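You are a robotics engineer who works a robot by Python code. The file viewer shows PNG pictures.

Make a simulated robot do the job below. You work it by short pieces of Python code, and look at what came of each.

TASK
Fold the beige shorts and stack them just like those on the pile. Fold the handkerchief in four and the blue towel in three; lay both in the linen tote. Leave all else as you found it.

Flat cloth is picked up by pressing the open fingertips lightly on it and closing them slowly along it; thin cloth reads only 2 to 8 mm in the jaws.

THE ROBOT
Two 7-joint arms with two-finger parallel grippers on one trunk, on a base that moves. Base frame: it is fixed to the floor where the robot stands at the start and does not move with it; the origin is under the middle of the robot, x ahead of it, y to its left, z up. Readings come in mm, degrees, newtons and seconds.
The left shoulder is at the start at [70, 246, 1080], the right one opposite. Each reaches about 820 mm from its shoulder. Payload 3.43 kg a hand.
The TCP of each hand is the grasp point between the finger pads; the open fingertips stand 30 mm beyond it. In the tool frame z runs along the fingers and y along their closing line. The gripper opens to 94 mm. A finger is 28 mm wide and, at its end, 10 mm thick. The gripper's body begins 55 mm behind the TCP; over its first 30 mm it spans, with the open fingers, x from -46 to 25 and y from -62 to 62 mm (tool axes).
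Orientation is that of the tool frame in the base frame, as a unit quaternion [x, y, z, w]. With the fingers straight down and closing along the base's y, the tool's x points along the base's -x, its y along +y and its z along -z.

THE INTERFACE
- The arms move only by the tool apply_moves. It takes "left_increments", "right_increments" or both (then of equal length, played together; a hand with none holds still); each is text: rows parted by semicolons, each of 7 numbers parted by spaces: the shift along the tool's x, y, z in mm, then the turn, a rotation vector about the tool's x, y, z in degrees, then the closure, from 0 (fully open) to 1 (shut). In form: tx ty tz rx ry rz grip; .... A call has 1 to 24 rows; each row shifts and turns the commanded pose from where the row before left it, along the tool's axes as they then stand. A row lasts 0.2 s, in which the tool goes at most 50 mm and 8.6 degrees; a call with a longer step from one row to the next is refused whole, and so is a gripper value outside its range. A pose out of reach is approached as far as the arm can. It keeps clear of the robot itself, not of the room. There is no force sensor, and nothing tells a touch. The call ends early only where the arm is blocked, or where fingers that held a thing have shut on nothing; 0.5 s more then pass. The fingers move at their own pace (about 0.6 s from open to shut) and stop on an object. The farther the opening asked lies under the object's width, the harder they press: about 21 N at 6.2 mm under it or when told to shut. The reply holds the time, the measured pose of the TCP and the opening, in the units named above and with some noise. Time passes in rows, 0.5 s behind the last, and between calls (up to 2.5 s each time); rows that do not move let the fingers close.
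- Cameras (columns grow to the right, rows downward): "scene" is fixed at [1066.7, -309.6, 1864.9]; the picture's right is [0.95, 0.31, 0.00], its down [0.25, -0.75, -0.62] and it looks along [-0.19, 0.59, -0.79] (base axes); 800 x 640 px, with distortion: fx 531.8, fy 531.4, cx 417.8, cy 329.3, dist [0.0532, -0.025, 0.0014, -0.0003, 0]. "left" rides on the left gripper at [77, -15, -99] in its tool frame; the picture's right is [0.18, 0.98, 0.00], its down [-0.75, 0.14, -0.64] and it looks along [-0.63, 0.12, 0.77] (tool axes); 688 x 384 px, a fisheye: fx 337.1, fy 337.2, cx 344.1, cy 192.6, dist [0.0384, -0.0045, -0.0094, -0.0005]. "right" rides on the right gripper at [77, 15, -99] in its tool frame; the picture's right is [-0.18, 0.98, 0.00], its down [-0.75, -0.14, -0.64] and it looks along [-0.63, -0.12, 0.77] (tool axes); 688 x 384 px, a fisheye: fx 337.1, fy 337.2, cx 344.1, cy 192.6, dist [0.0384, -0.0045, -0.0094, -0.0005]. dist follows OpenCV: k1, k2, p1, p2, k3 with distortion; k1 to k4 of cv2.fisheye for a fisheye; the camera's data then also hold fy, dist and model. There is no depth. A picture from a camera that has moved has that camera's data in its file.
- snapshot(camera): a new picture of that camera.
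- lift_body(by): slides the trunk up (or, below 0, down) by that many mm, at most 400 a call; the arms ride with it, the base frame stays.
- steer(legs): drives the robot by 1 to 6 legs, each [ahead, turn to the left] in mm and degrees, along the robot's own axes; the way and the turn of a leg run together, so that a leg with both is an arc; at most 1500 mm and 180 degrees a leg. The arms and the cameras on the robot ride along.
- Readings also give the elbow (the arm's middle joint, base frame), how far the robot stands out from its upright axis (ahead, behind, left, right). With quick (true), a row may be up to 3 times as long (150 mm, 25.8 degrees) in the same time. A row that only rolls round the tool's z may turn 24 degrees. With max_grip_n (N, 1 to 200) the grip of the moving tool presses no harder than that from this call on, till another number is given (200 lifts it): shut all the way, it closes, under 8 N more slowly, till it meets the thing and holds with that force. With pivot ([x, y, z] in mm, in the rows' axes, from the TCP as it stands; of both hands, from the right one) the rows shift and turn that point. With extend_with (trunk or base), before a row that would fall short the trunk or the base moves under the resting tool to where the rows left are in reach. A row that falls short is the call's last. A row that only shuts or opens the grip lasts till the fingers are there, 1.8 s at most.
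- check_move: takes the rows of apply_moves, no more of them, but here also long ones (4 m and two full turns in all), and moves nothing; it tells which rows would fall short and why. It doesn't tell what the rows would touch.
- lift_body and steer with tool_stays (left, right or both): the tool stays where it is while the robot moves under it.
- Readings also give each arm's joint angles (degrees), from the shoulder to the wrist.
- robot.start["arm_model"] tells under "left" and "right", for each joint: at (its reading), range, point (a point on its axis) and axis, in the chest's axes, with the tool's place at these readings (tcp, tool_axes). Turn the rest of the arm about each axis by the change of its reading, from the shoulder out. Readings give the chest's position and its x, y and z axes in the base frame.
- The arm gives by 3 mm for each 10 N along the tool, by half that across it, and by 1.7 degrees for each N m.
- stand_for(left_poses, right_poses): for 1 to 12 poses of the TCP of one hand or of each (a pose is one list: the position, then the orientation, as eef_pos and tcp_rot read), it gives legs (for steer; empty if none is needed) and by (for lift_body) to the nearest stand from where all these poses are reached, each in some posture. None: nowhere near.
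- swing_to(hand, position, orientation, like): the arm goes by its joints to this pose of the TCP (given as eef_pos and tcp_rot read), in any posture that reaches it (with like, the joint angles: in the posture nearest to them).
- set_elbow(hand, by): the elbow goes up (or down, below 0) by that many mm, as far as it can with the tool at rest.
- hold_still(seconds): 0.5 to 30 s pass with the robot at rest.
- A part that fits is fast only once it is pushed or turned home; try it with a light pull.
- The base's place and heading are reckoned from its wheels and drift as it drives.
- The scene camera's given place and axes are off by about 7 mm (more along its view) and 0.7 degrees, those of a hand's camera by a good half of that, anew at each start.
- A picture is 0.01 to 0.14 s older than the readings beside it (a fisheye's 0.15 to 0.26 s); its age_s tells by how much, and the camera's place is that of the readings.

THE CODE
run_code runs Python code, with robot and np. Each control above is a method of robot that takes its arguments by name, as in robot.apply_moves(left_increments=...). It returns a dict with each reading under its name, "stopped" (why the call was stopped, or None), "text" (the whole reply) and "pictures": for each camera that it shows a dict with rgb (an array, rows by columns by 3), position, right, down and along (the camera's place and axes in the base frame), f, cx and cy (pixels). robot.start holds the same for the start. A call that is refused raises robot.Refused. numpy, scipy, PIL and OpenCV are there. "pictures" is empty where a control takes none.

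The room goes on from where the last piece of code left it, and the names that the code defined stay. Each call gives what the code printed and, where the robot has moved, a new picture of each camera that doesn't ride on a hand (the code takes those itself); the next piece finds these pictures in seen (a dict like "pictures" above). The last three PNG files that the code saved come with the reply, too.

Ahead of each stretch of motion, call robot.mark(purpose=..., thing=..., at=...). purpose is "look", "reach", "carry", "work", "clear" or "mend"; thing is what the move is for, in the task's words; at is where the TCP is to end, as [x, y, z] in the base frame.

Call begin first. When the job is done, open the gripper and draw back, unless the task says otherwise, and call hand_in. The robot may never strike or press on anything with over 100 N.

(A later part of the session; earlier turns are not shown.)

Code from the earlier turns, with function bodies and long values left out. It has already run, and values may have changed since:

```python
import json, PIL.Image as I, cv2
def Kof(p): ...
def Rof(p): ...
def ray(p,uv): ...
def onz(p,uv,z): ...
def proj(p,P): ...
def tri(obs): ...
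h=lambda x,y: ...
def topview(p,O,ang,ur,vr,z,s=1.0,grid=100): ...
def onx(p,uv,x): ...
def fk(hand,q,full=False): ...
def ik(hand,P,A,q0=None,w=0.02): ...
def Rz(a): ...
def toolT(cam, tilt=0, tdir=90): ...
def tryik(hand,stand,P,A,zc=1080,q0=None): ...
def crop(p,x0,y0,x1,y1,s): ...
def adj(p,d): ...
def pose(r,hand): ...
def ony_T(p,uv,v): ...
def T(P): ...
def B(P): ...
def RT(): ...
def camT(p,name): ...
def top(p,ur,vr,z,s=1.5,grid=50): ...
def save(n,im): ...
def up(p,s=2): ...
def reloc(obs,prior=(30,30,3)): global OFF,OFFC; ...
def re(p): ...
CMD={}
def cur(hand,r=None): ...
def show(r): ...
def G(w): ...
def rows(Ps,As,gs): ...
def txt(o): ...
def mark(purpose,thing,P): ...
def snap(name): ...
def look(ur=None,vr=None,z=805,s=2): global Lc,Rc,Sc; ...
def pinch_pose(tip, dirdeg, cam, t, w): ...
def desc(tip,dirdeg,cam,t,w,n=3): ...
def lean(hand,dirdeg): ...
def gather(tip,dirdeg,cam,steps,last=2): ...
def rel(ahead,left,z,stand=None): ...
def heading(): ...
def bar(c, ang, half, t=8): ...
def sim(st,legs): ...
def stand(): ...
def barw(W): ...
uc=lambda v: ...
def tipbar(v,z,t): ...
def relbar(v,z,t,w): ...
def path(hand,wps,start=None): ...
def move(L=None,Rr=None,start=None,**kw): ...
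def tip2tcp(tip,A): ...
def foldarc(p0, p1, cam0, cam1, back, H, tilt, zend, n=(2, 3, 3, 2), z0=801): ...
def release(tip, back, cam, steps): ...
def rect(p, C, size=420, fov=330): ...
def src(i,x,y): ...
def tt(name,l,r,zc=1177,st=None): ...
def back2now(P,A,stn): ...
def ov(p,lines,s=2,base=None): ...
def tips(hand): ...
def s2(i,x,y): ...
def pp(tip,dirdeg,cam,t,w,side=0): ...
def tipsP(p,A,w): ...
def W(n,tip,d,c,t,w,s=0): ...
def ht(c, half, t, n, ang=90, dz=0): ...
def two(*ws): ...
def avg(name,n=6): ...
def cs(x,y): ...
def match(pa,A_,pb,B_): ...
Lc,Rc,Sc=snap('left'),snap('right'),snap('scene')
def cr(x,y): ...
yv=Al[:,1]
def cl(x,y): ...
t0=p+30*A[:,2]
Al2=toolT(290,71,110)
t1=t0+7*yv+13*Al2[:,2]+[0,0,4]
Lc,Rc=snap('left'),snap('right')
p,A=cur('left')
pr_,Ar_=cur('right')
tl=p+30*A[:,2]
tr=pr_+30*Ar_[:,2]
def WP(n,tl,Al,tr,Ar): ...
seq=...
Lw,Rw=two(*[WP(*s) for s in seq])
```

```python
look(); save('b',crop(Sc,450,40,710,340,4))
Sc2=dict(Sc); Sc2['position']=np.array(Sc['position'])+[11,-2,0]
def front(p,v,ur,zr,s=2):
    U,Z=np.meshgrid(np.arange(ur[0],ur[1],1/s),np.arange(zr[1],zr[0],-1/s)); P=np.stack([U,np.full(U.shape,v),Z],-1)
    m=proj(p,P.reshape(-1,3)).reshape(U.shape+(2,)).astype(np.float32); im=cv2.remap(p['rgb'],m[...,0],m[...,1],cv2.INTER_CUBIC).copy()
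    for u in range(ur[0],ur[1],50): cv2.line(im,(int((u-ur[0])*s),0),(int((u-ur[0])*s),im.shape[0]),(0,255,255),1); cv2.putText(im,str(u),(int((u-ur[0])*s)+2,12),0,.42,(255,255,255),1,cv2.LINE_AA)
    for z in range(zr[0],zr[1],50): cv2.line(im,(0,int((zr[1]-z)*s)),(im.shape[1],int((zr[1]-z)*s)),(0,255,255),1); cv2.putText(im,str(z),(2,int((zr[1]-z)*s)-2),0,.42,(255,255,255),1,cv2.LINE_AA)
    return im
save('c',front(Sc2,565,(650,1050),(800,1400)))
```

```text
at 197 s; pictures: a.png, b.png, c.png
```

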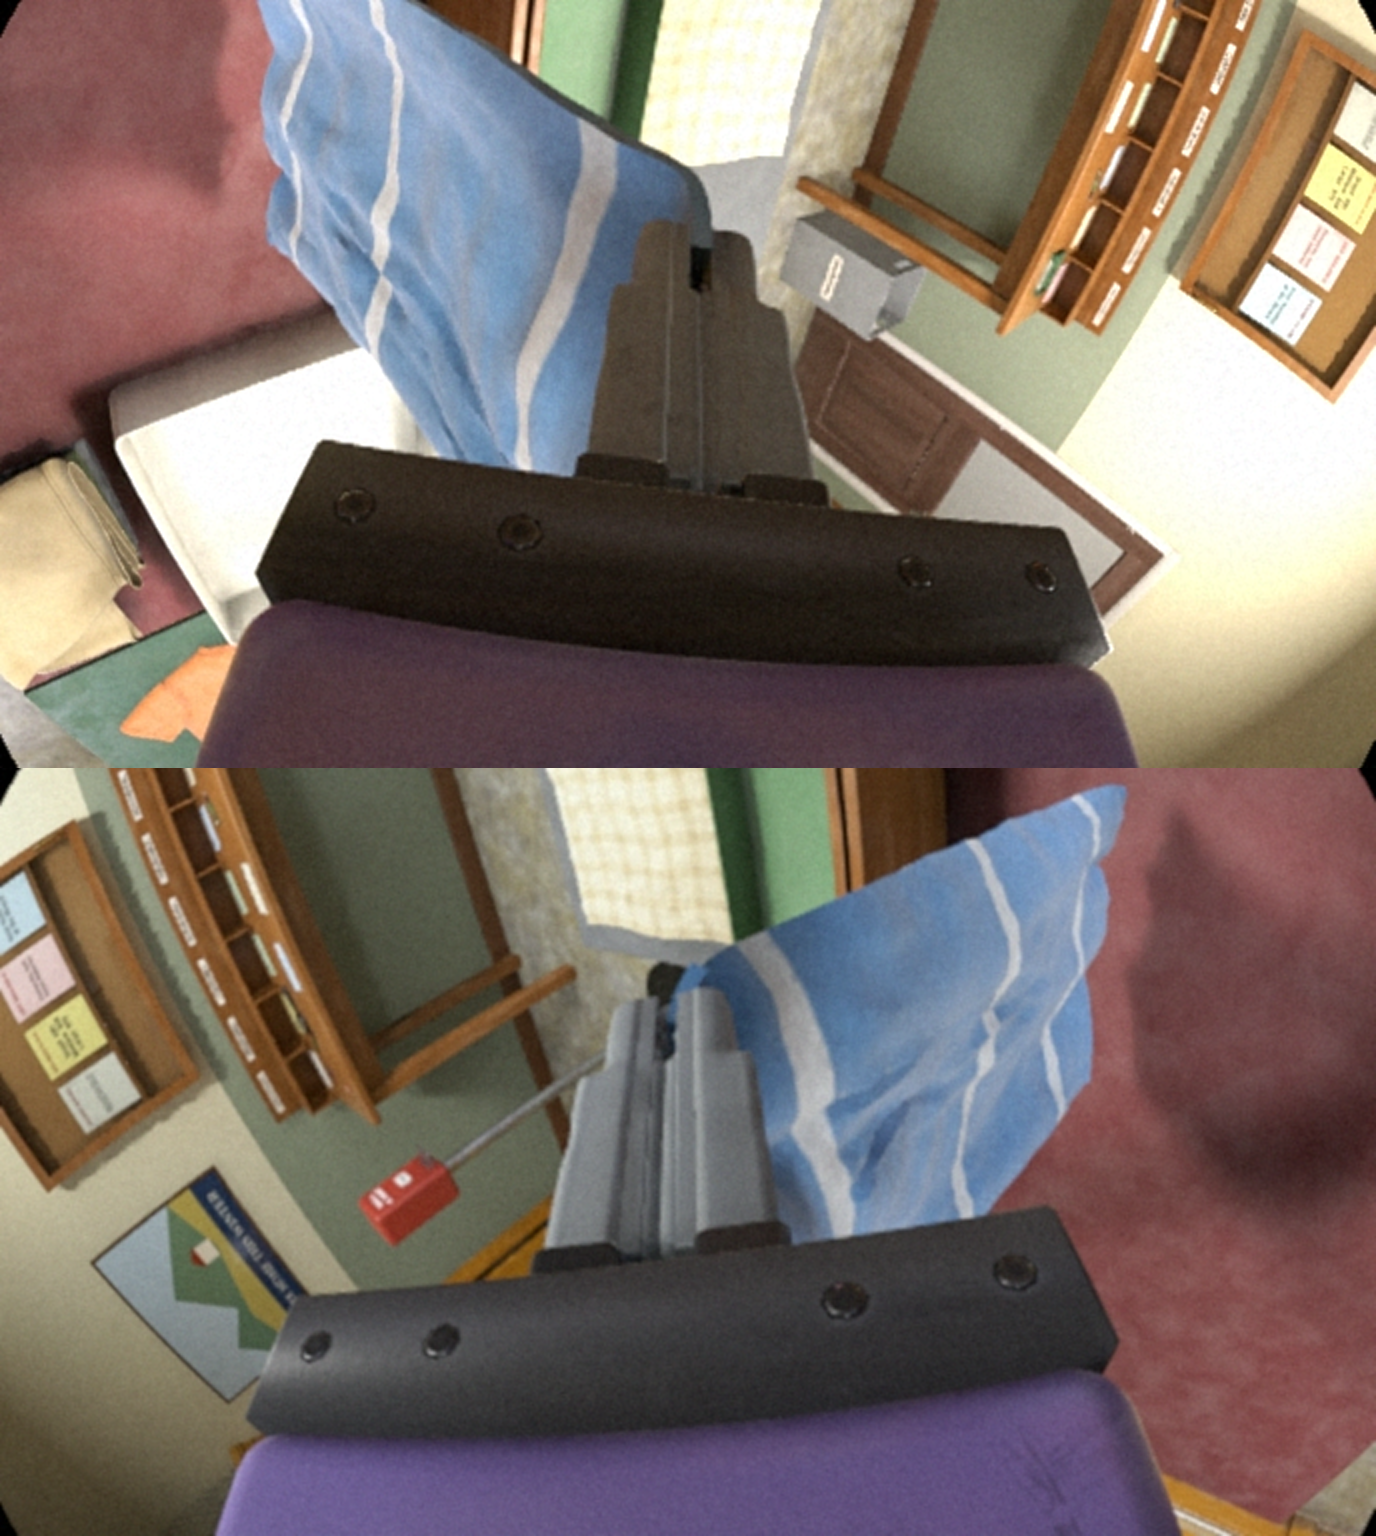

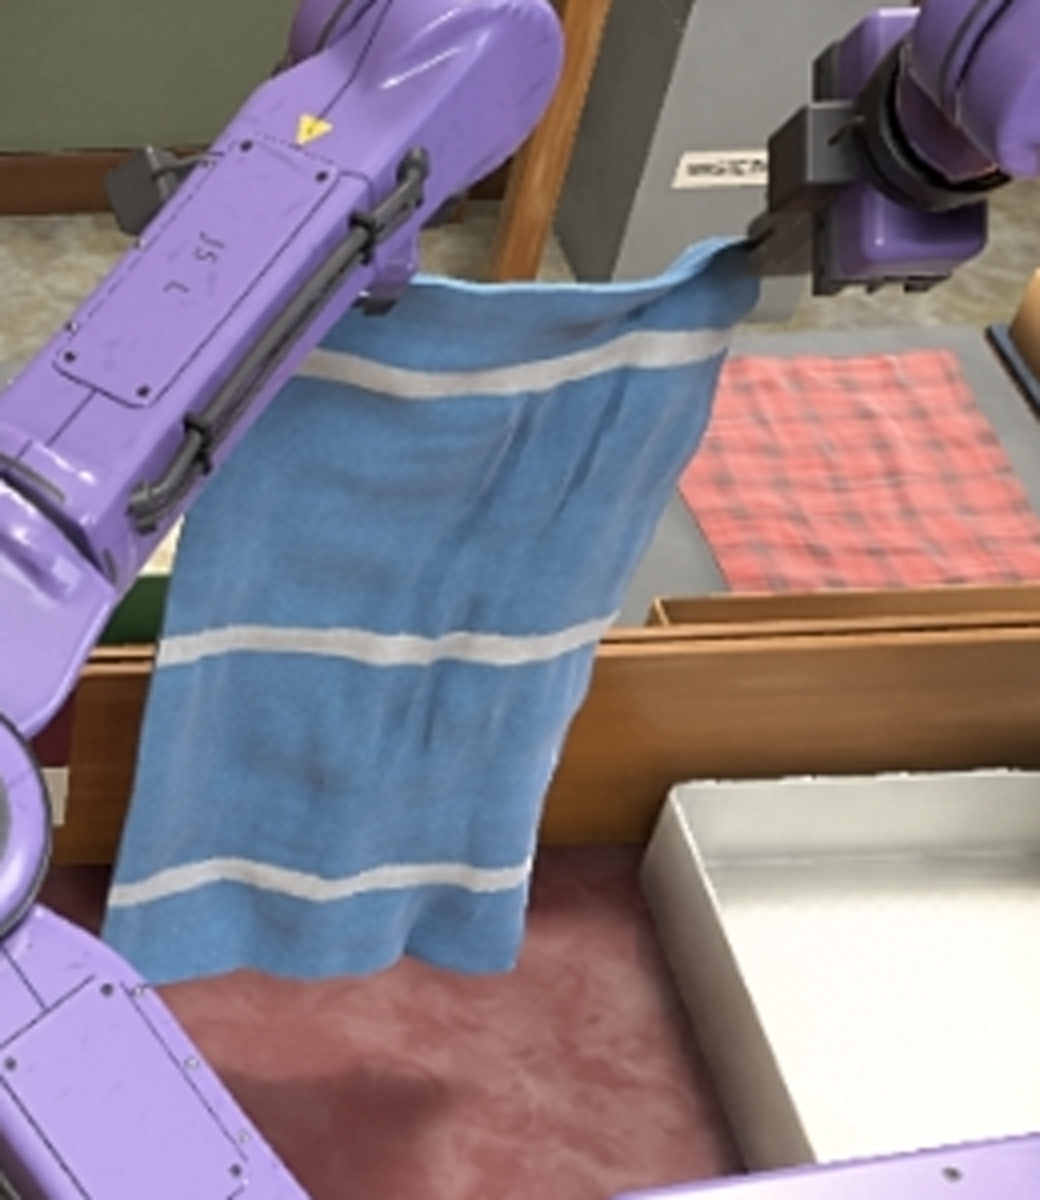

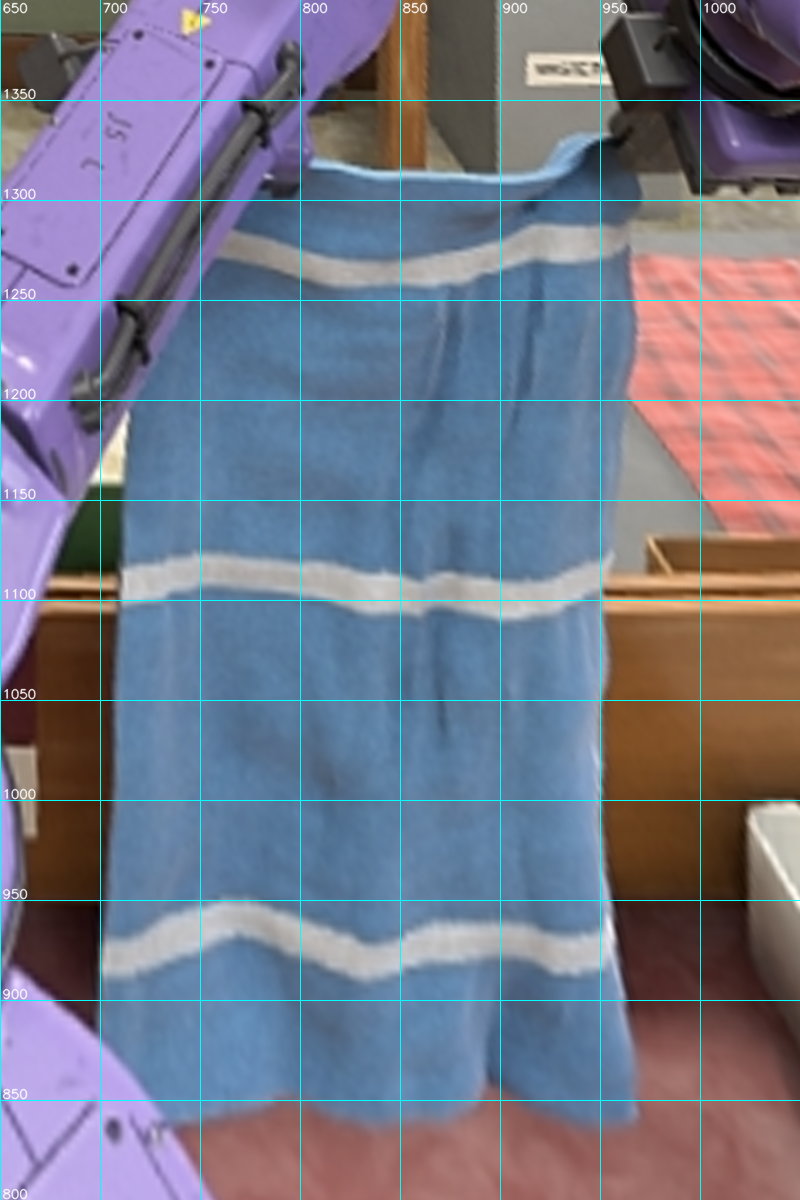

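```python
def cs(x,y): return np.array([450+(x+.5)/4-.5,40+(y+.5)/4-.5])
print('BR',tri([(Sc2,cs(515,967)),(Rc,h(1126,787-768)),(Lc,h(270,243))]),tri([(Rc,h(1126,787-768)),(Lc,h(270,243))]))
print('s3R',tri([(Sc2,cs(528,870)),(Rc,h(1075,797-768)),(Lc,h(293,262))]),tri([(Rc,h(1075,797-768)),(Lc,h(293,262))]))
print('s2R',tri([(Sc2,cs(612,625)),(Rc,h(973,841-768)),(Lc,h(373,353))]),tri([(Rc,h(973,841-768)),(Lc,h(373,353))]))
print('s1R',tri([(Sc2,cs(730,340)),(Rc,h(755,938-768))]))
print('s3L',tri([(Sc2,cs(110,897)),(Rc,h(1063,1113-768))]))
print('s2L',tri([(Sc2,cs(160,652)),(Rc,h(968,1222-768))]))
d=ray(Rc,h(1090,1080-768))[0]; print('BL',[ (Rc['position']+d*(z-Rc['position'][2])/d[2]).round() for z in(850,865,880)])
d=ray(Lc,h(598,128))[0]; print('s1L',[ (Lc['position']+d*(v-Lc['position'][1])/d[1]).round() for v in(560,570,580)])
```

```text
BR (array([952.7, 538.5, 868.2]), [4.7, 0.9, 5.1]) (array([951.9, 539.2, 858.7]), [0.1, 0.1])
s3R (array([948.4, 556.5, 930.2]), [8.0, 8.3, 14.9]) (array([948. , 557.8, 912.9]), [10.0, 10.0])
s2R (array([ 950.5,  573.1, 1089.9]), [18.8, 8.3, 25.1]) (array([ 946.9,  576.2, 1065.8]), [13.0, 13.0])
s1R (array([ 970.4,  577.8, 1274.2]), [0.6, 0.6])
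s3L (array([697.6, 544.4, 939.9]), [0.8, 0.8])
s2L (array([ 711.5,  561.5, 1108.9]), [1.0, 1.0])
BL [array([680., 540., 850.]), array([689., 538., 865.]), array([699., 535., 880.])]
s1L [array([ 718.,  560., 1288.]), array([ 723.,  570., 1275.]), array([ 729.,  580., 1262.])]
at 197 s; pictures: none, as the robot has not moved
```

```python
seq=[(7,672,487,114,48),(3,632,464,115,45),(3,570,447,116,39),(3,505,418,116,31),(4,412,330,116,14),(4,335,240,116,0)]
Lw,Rw=two(*[ht((850,v,800+H),hf,t,n) for n,v,H,hf,t in seq])
mark('work','blue towel',Lw[-1][1])
r=move(Lw,Rw,start='cmd')
look((600,1100),(150,750),803,2)
```

```text
t 202.6 stopped None base [967.6 -14.5] 97.3 chest z 1177.8
  left [ 733.9  333.7 1070. ] z-axis [-0.0, 0.0, -1.0] cam -180 w 2.9 q [130, 58, 64, 129, -37, -102, 0] elb [ 465.  133. 1280.]
  right [ 968.   333.6 1069.7] z-axis [0.0, -0.0, -1.0] cam 0 w 2.6 q [100, 33, 96, 123, -38, -117, 47] elb [1301.  354. 1226.]
  err left [-0.1 -1.3 -0. ] 0.2
  err right [ 2.  -1.4 -0.3] 0.3
at 203 s; pictures: scene, a.png, b.png
```

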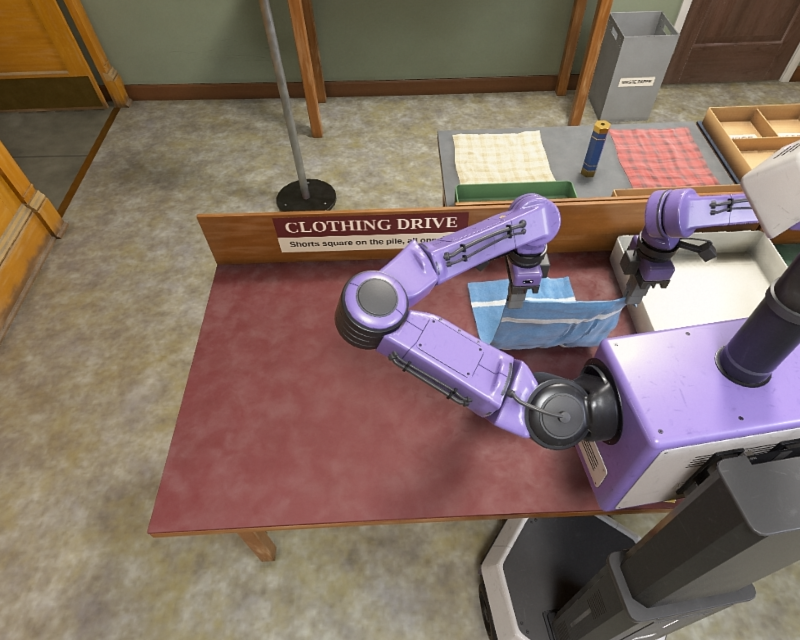

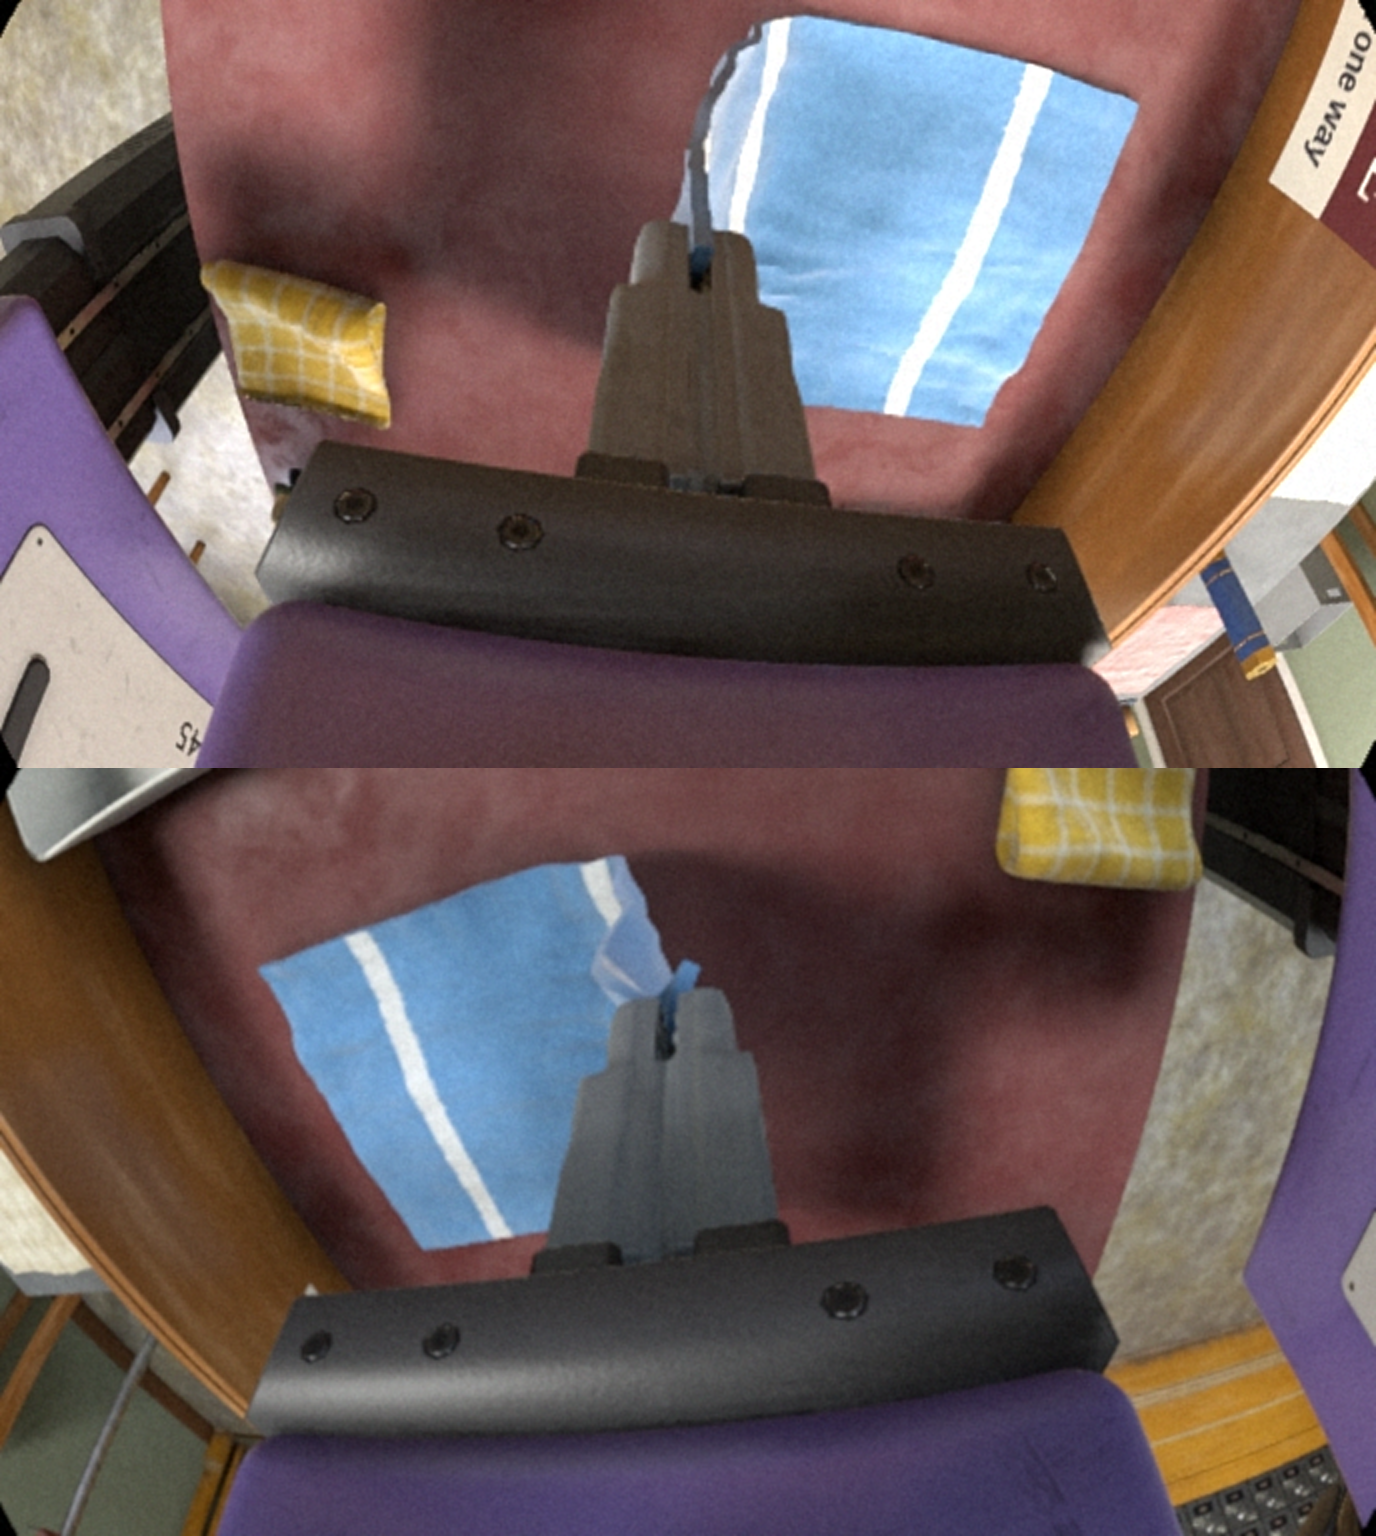

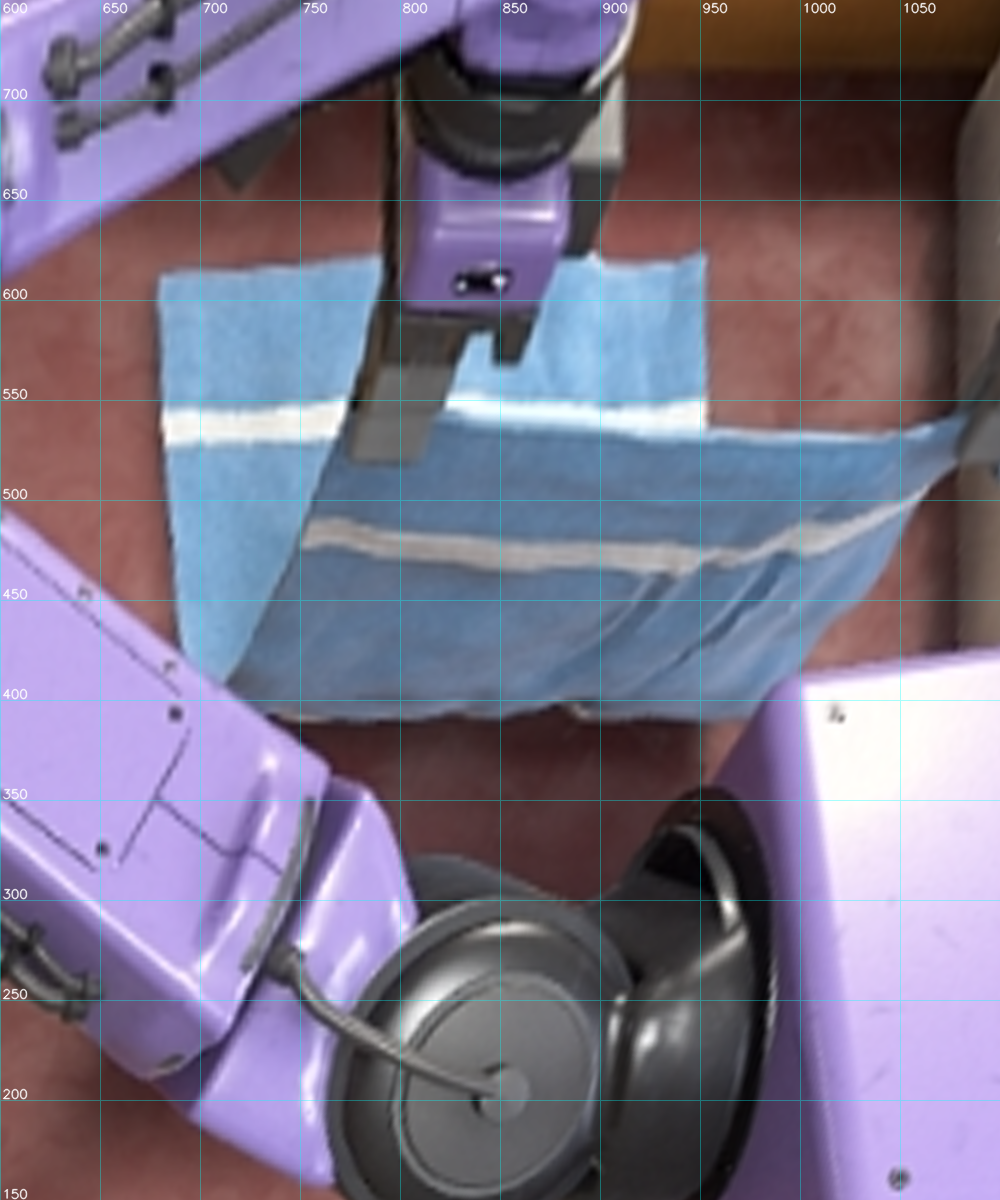

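```python
for nm,l,r_ in[('FL',(1138,102),(425,1249)),('FR',(982,427),(259,968)),('s3L',(1040,65),(502,1239)),('s3R',(894,414),(355,934))]:
    print(nm,tri([(Lc,h(*l)),(Rc,h(r_[0],r_[1]-768))]),onz(Lc,h(*l),803),onz(Rc,h(r_[0],r_[1]-768),803))
print('s2L',onz(Lc,h(780,18),806),'s2R',onz(Rc,h(593,862-768),806))
save('a',np.hstack([top(Lc,(650,1020),(300,660),803,2.2),top(Rc,(650,1020),(300,660),803,2.2)]))
save('b',np.hstack([crop(Lc,300,60,400,170,7),crop(Rc,280,60,380,170,7)]))
```

```text
FL (array([685.3, 606.4, 804.3]), [0.7, 0.7]) [685.4 608.2 803. ] [684.4 606.6 803. ]
FR (array([954.7, 609.9, 810.6]), [0.5, 0.5]) [960.7 615.4 803. ] [952.6 616.7 803. ]
s3L (array([687.1, 532. , 803.9]), [0.8, 0.8]) [687.2 531.6 803. ] [685.8 533.5 803. ]
s3R (array([955.6, 532.9, 808.7]), [1.0, 1.0]) [959.9 535.  803. ] [954.1 537.4 803. ]
s2L [702.7 377.1 806. ] s2R [960.9 383.1 806. ]
at 203 s; pictures: a.png, b.png
```

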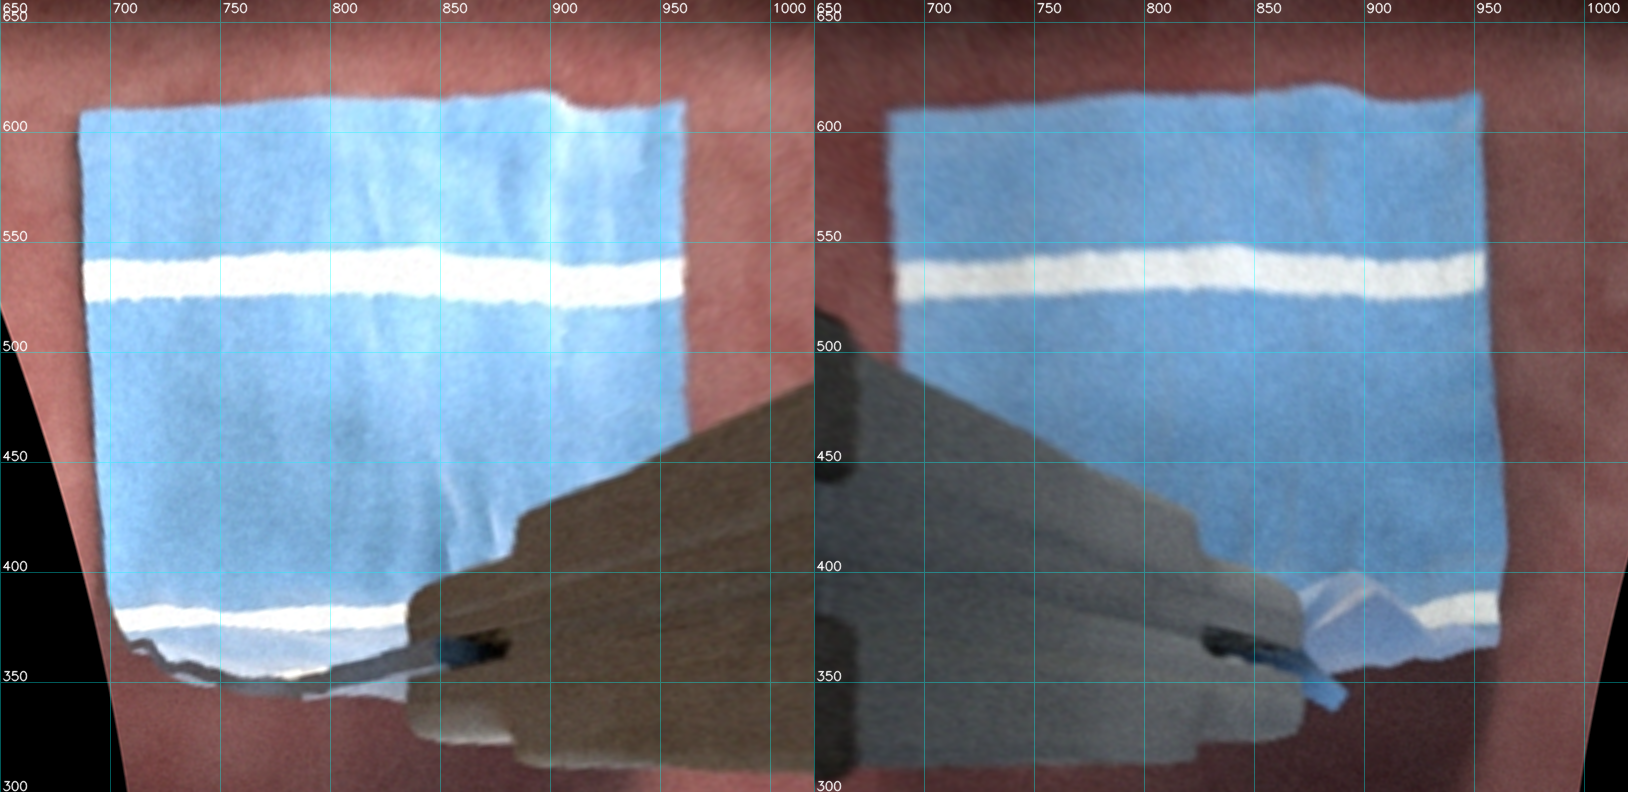

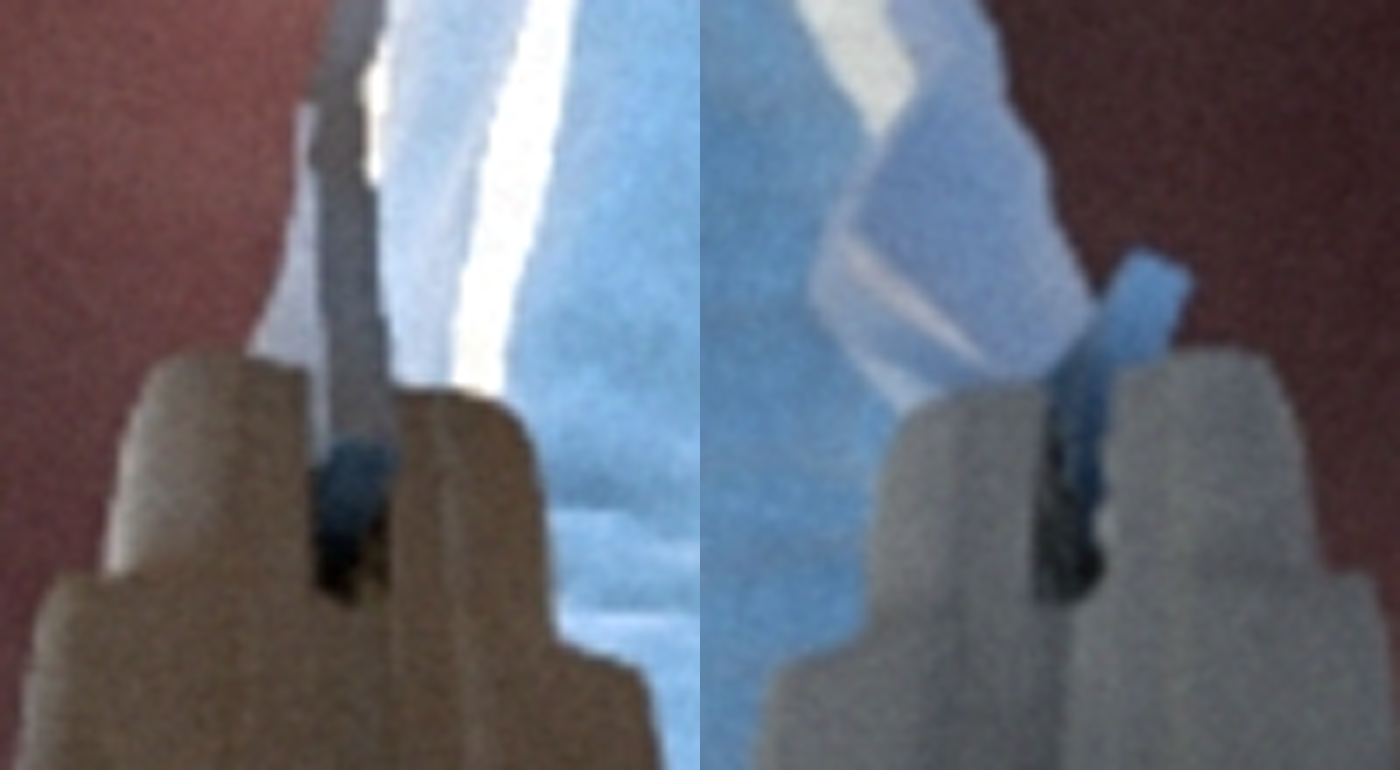

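```python
seq=[(4,842,294,176,-7),(3,836,312,146,-14),(3,832,362,113,-21),(3,829,404,62,-27),(3,828,421,16,-30)]
Lw,Rw=two(*[ht((u,v,800+H),116.5,t,n,ang=92) for n,u,v,H,t in seq])
mark('work','blue towel',Lw[-1][1])
r=move(Lw,Rw,start='cmd')
look((600,1100),(150,750),805,2)
```

```text
t 206.8 stopped None base [967.6 -14.5] 97.3 chest z 1178.1
  left [710.3 430.2 842.4] z-axis [0.02, -0.5, -0.87] cam -178 w 2.9 q [91, 29, 58, 75, -30, -103, -26] elb [ 562.  269. 1169.]
  right [946.7 437.7 842. ] z-axis [0.02, -0.5, -0.87] cam 2 w 2.6 q [69, 16, 91, 70, -43, -116, 8] elb [1220.  357. 1078.]
  err left [-0.7 -1.7  0.4] 0.3
  err right [ 2.8 -2.3  0. ] 0.3
at 207 s; pictures: scene, a.png, b.png
```

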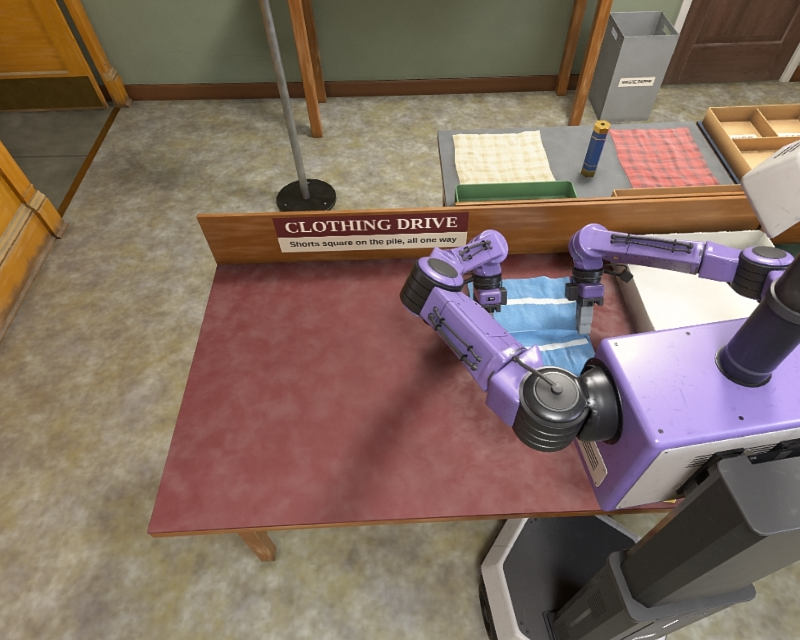

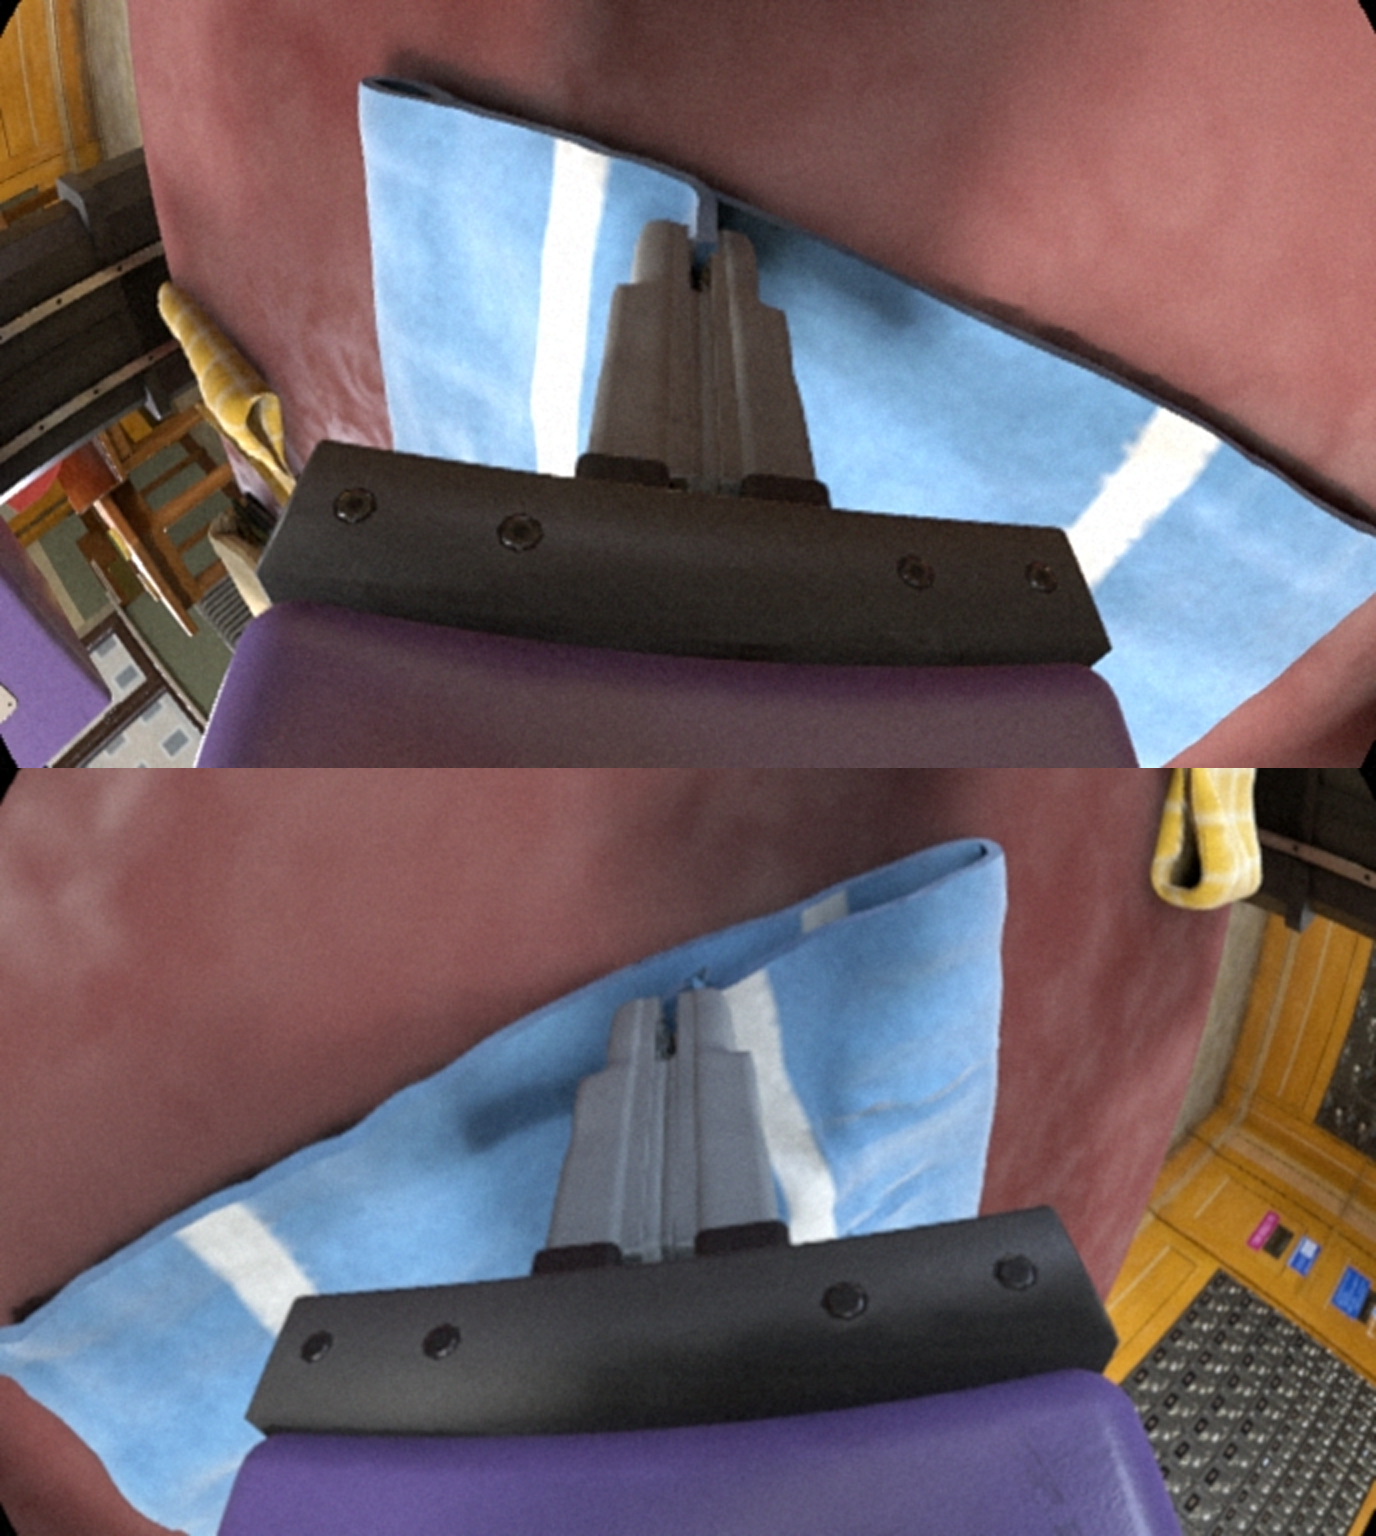

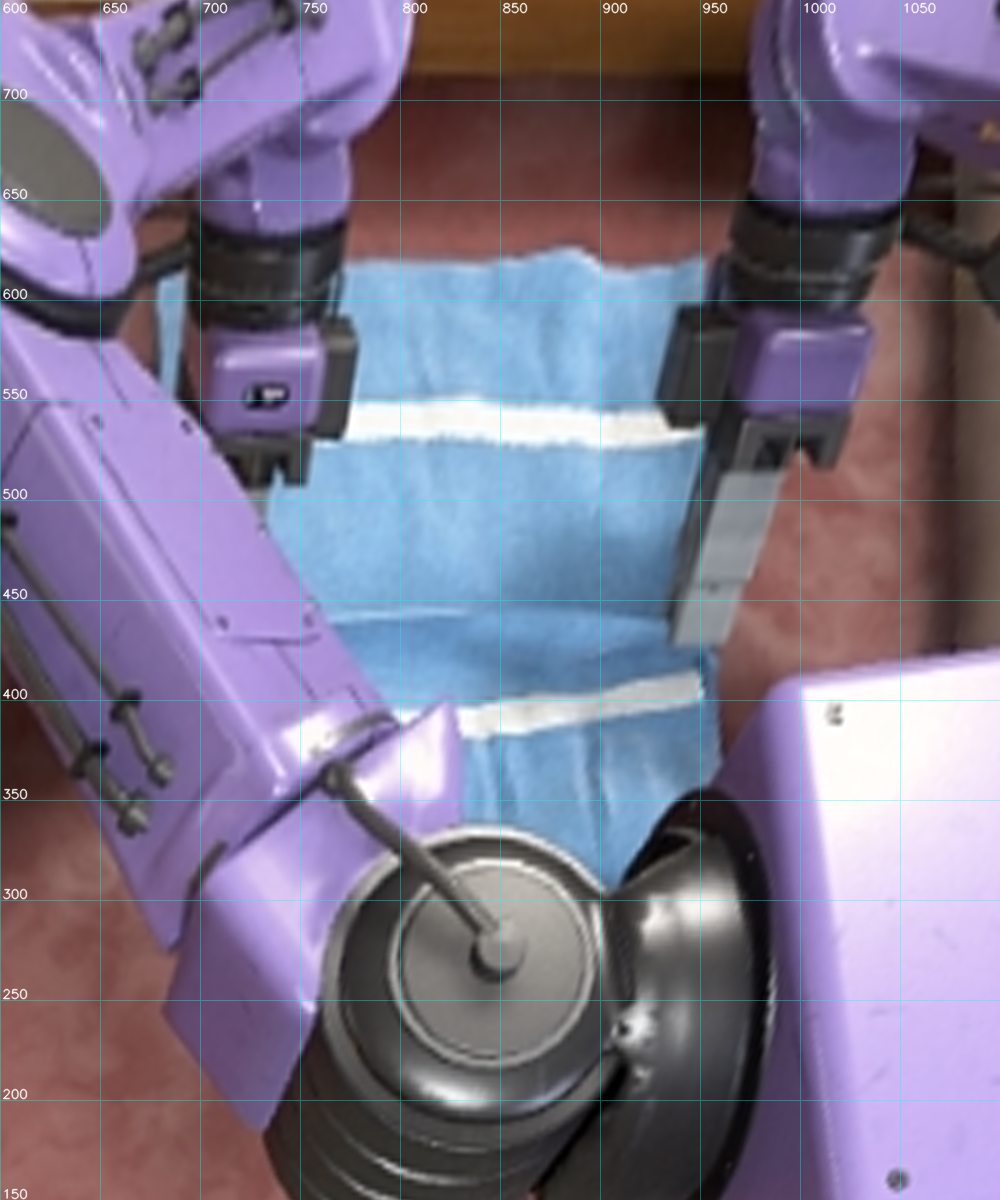

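```python
save('a',np.hstack([top(Lc,(660,860),(240,640),808,3,20),top(Rc,(820,1020),(240,640),808,3,20)]))
print('hingeL',onz(Lc,h(360,84),811),onz(Lc,h(392,440),811),'hingeR',onz(Rc,h(1003,850-768),811),onz(Rc,h(981,1205-768),811))
print('stripeL',onz(Lc,h(582,147),809),'stripeR',onz(Rc,h(748,977-768),811),'midR',onz(Rc,h(825,898-768),805))
```

```text
hingeL [699.8 286.6 811. ] [858.6 291.1 811. ] hingeR [971.8 301.4 811. ] [815.5 288.6 811. ]
stripeL [694.2 375.4 809. ] stripeR [958.1 399.2 811. ] midR [969.2 369.4 805. ]
at 207 s; pictures: a.png
```

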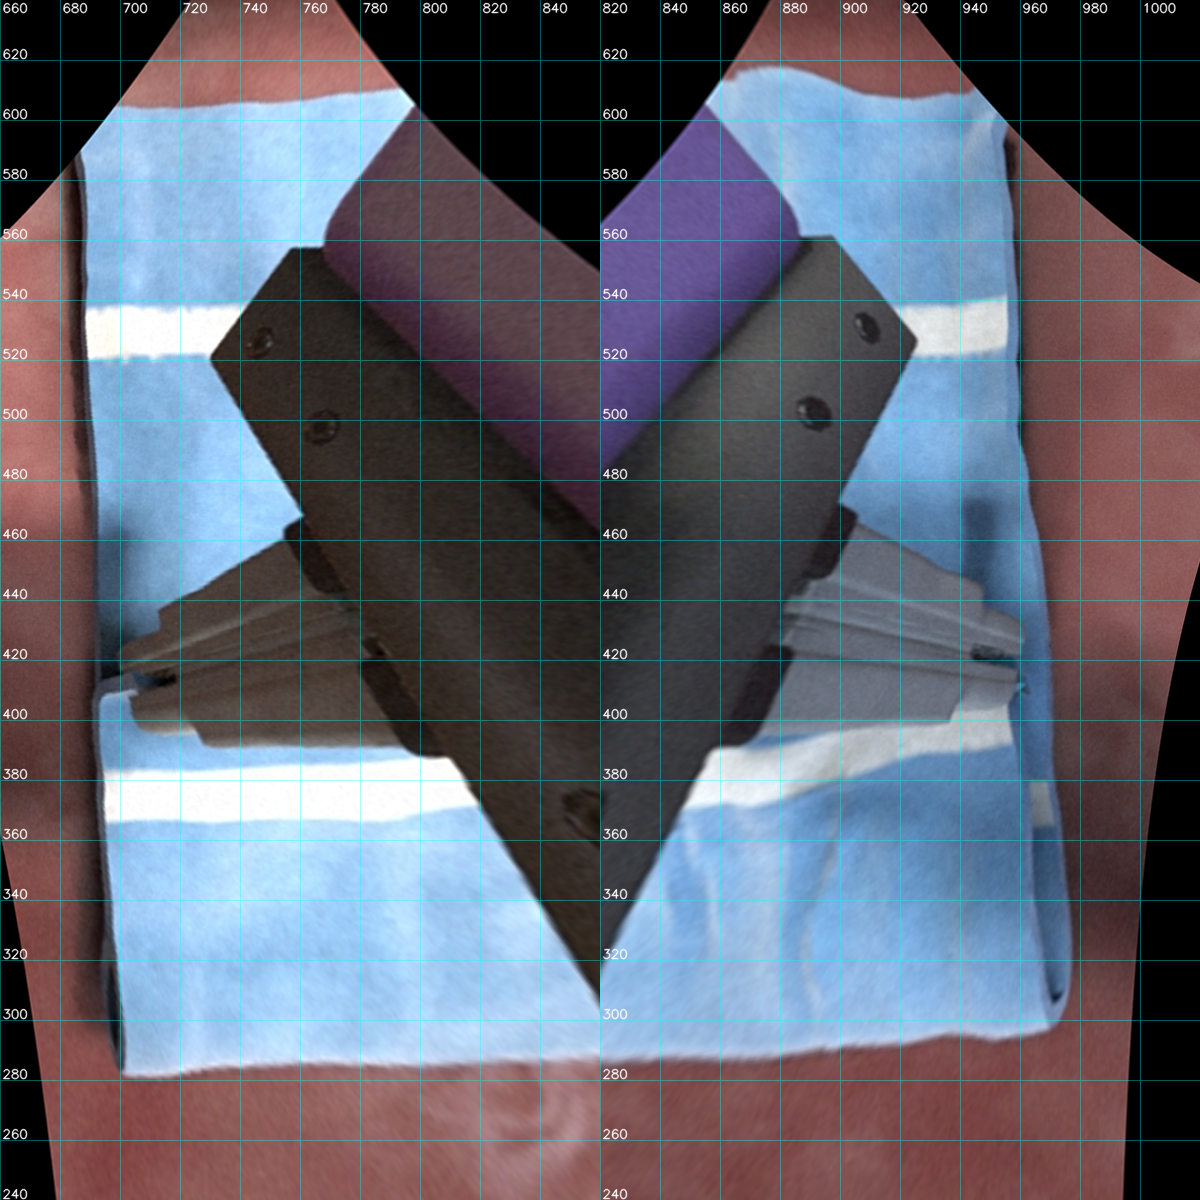

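```python
pR,AR_=CMD['right']
r=move(None,[(2,pR+[3,-12,9],AR_,None),(2,pR+[5,-17,0],AR_,None)],start='cmd')
Rc=snap('right')
print('hingeR');save('a',top(Rc,(820,1020),(240,640),808,3,20)); save('b',up(Rc))
```

```text
t 208.1 stopped None base [967.6 -14.5] 97.3 chest z 1178.8
  left [710.7 430.2 842.5] z-axis [0.02, -0.5, -0.87] cam -178 w 2.9 q [91, 29, 58, 75, -30, -102, -26] elb [ 562.  269. 1169.]
  right [951.  420.7 842.8] z-axis [0.02, -0.5, -0.86] cam 2 w 2.6 q [68, 19, 92, 76, -44, -116, 10] elb [1233.  355. 1075.]
  err right [ 2.1 -2.4  0.8] 0.5
hingeR
at 208 s; pictures: scene, a.png, b.png
```

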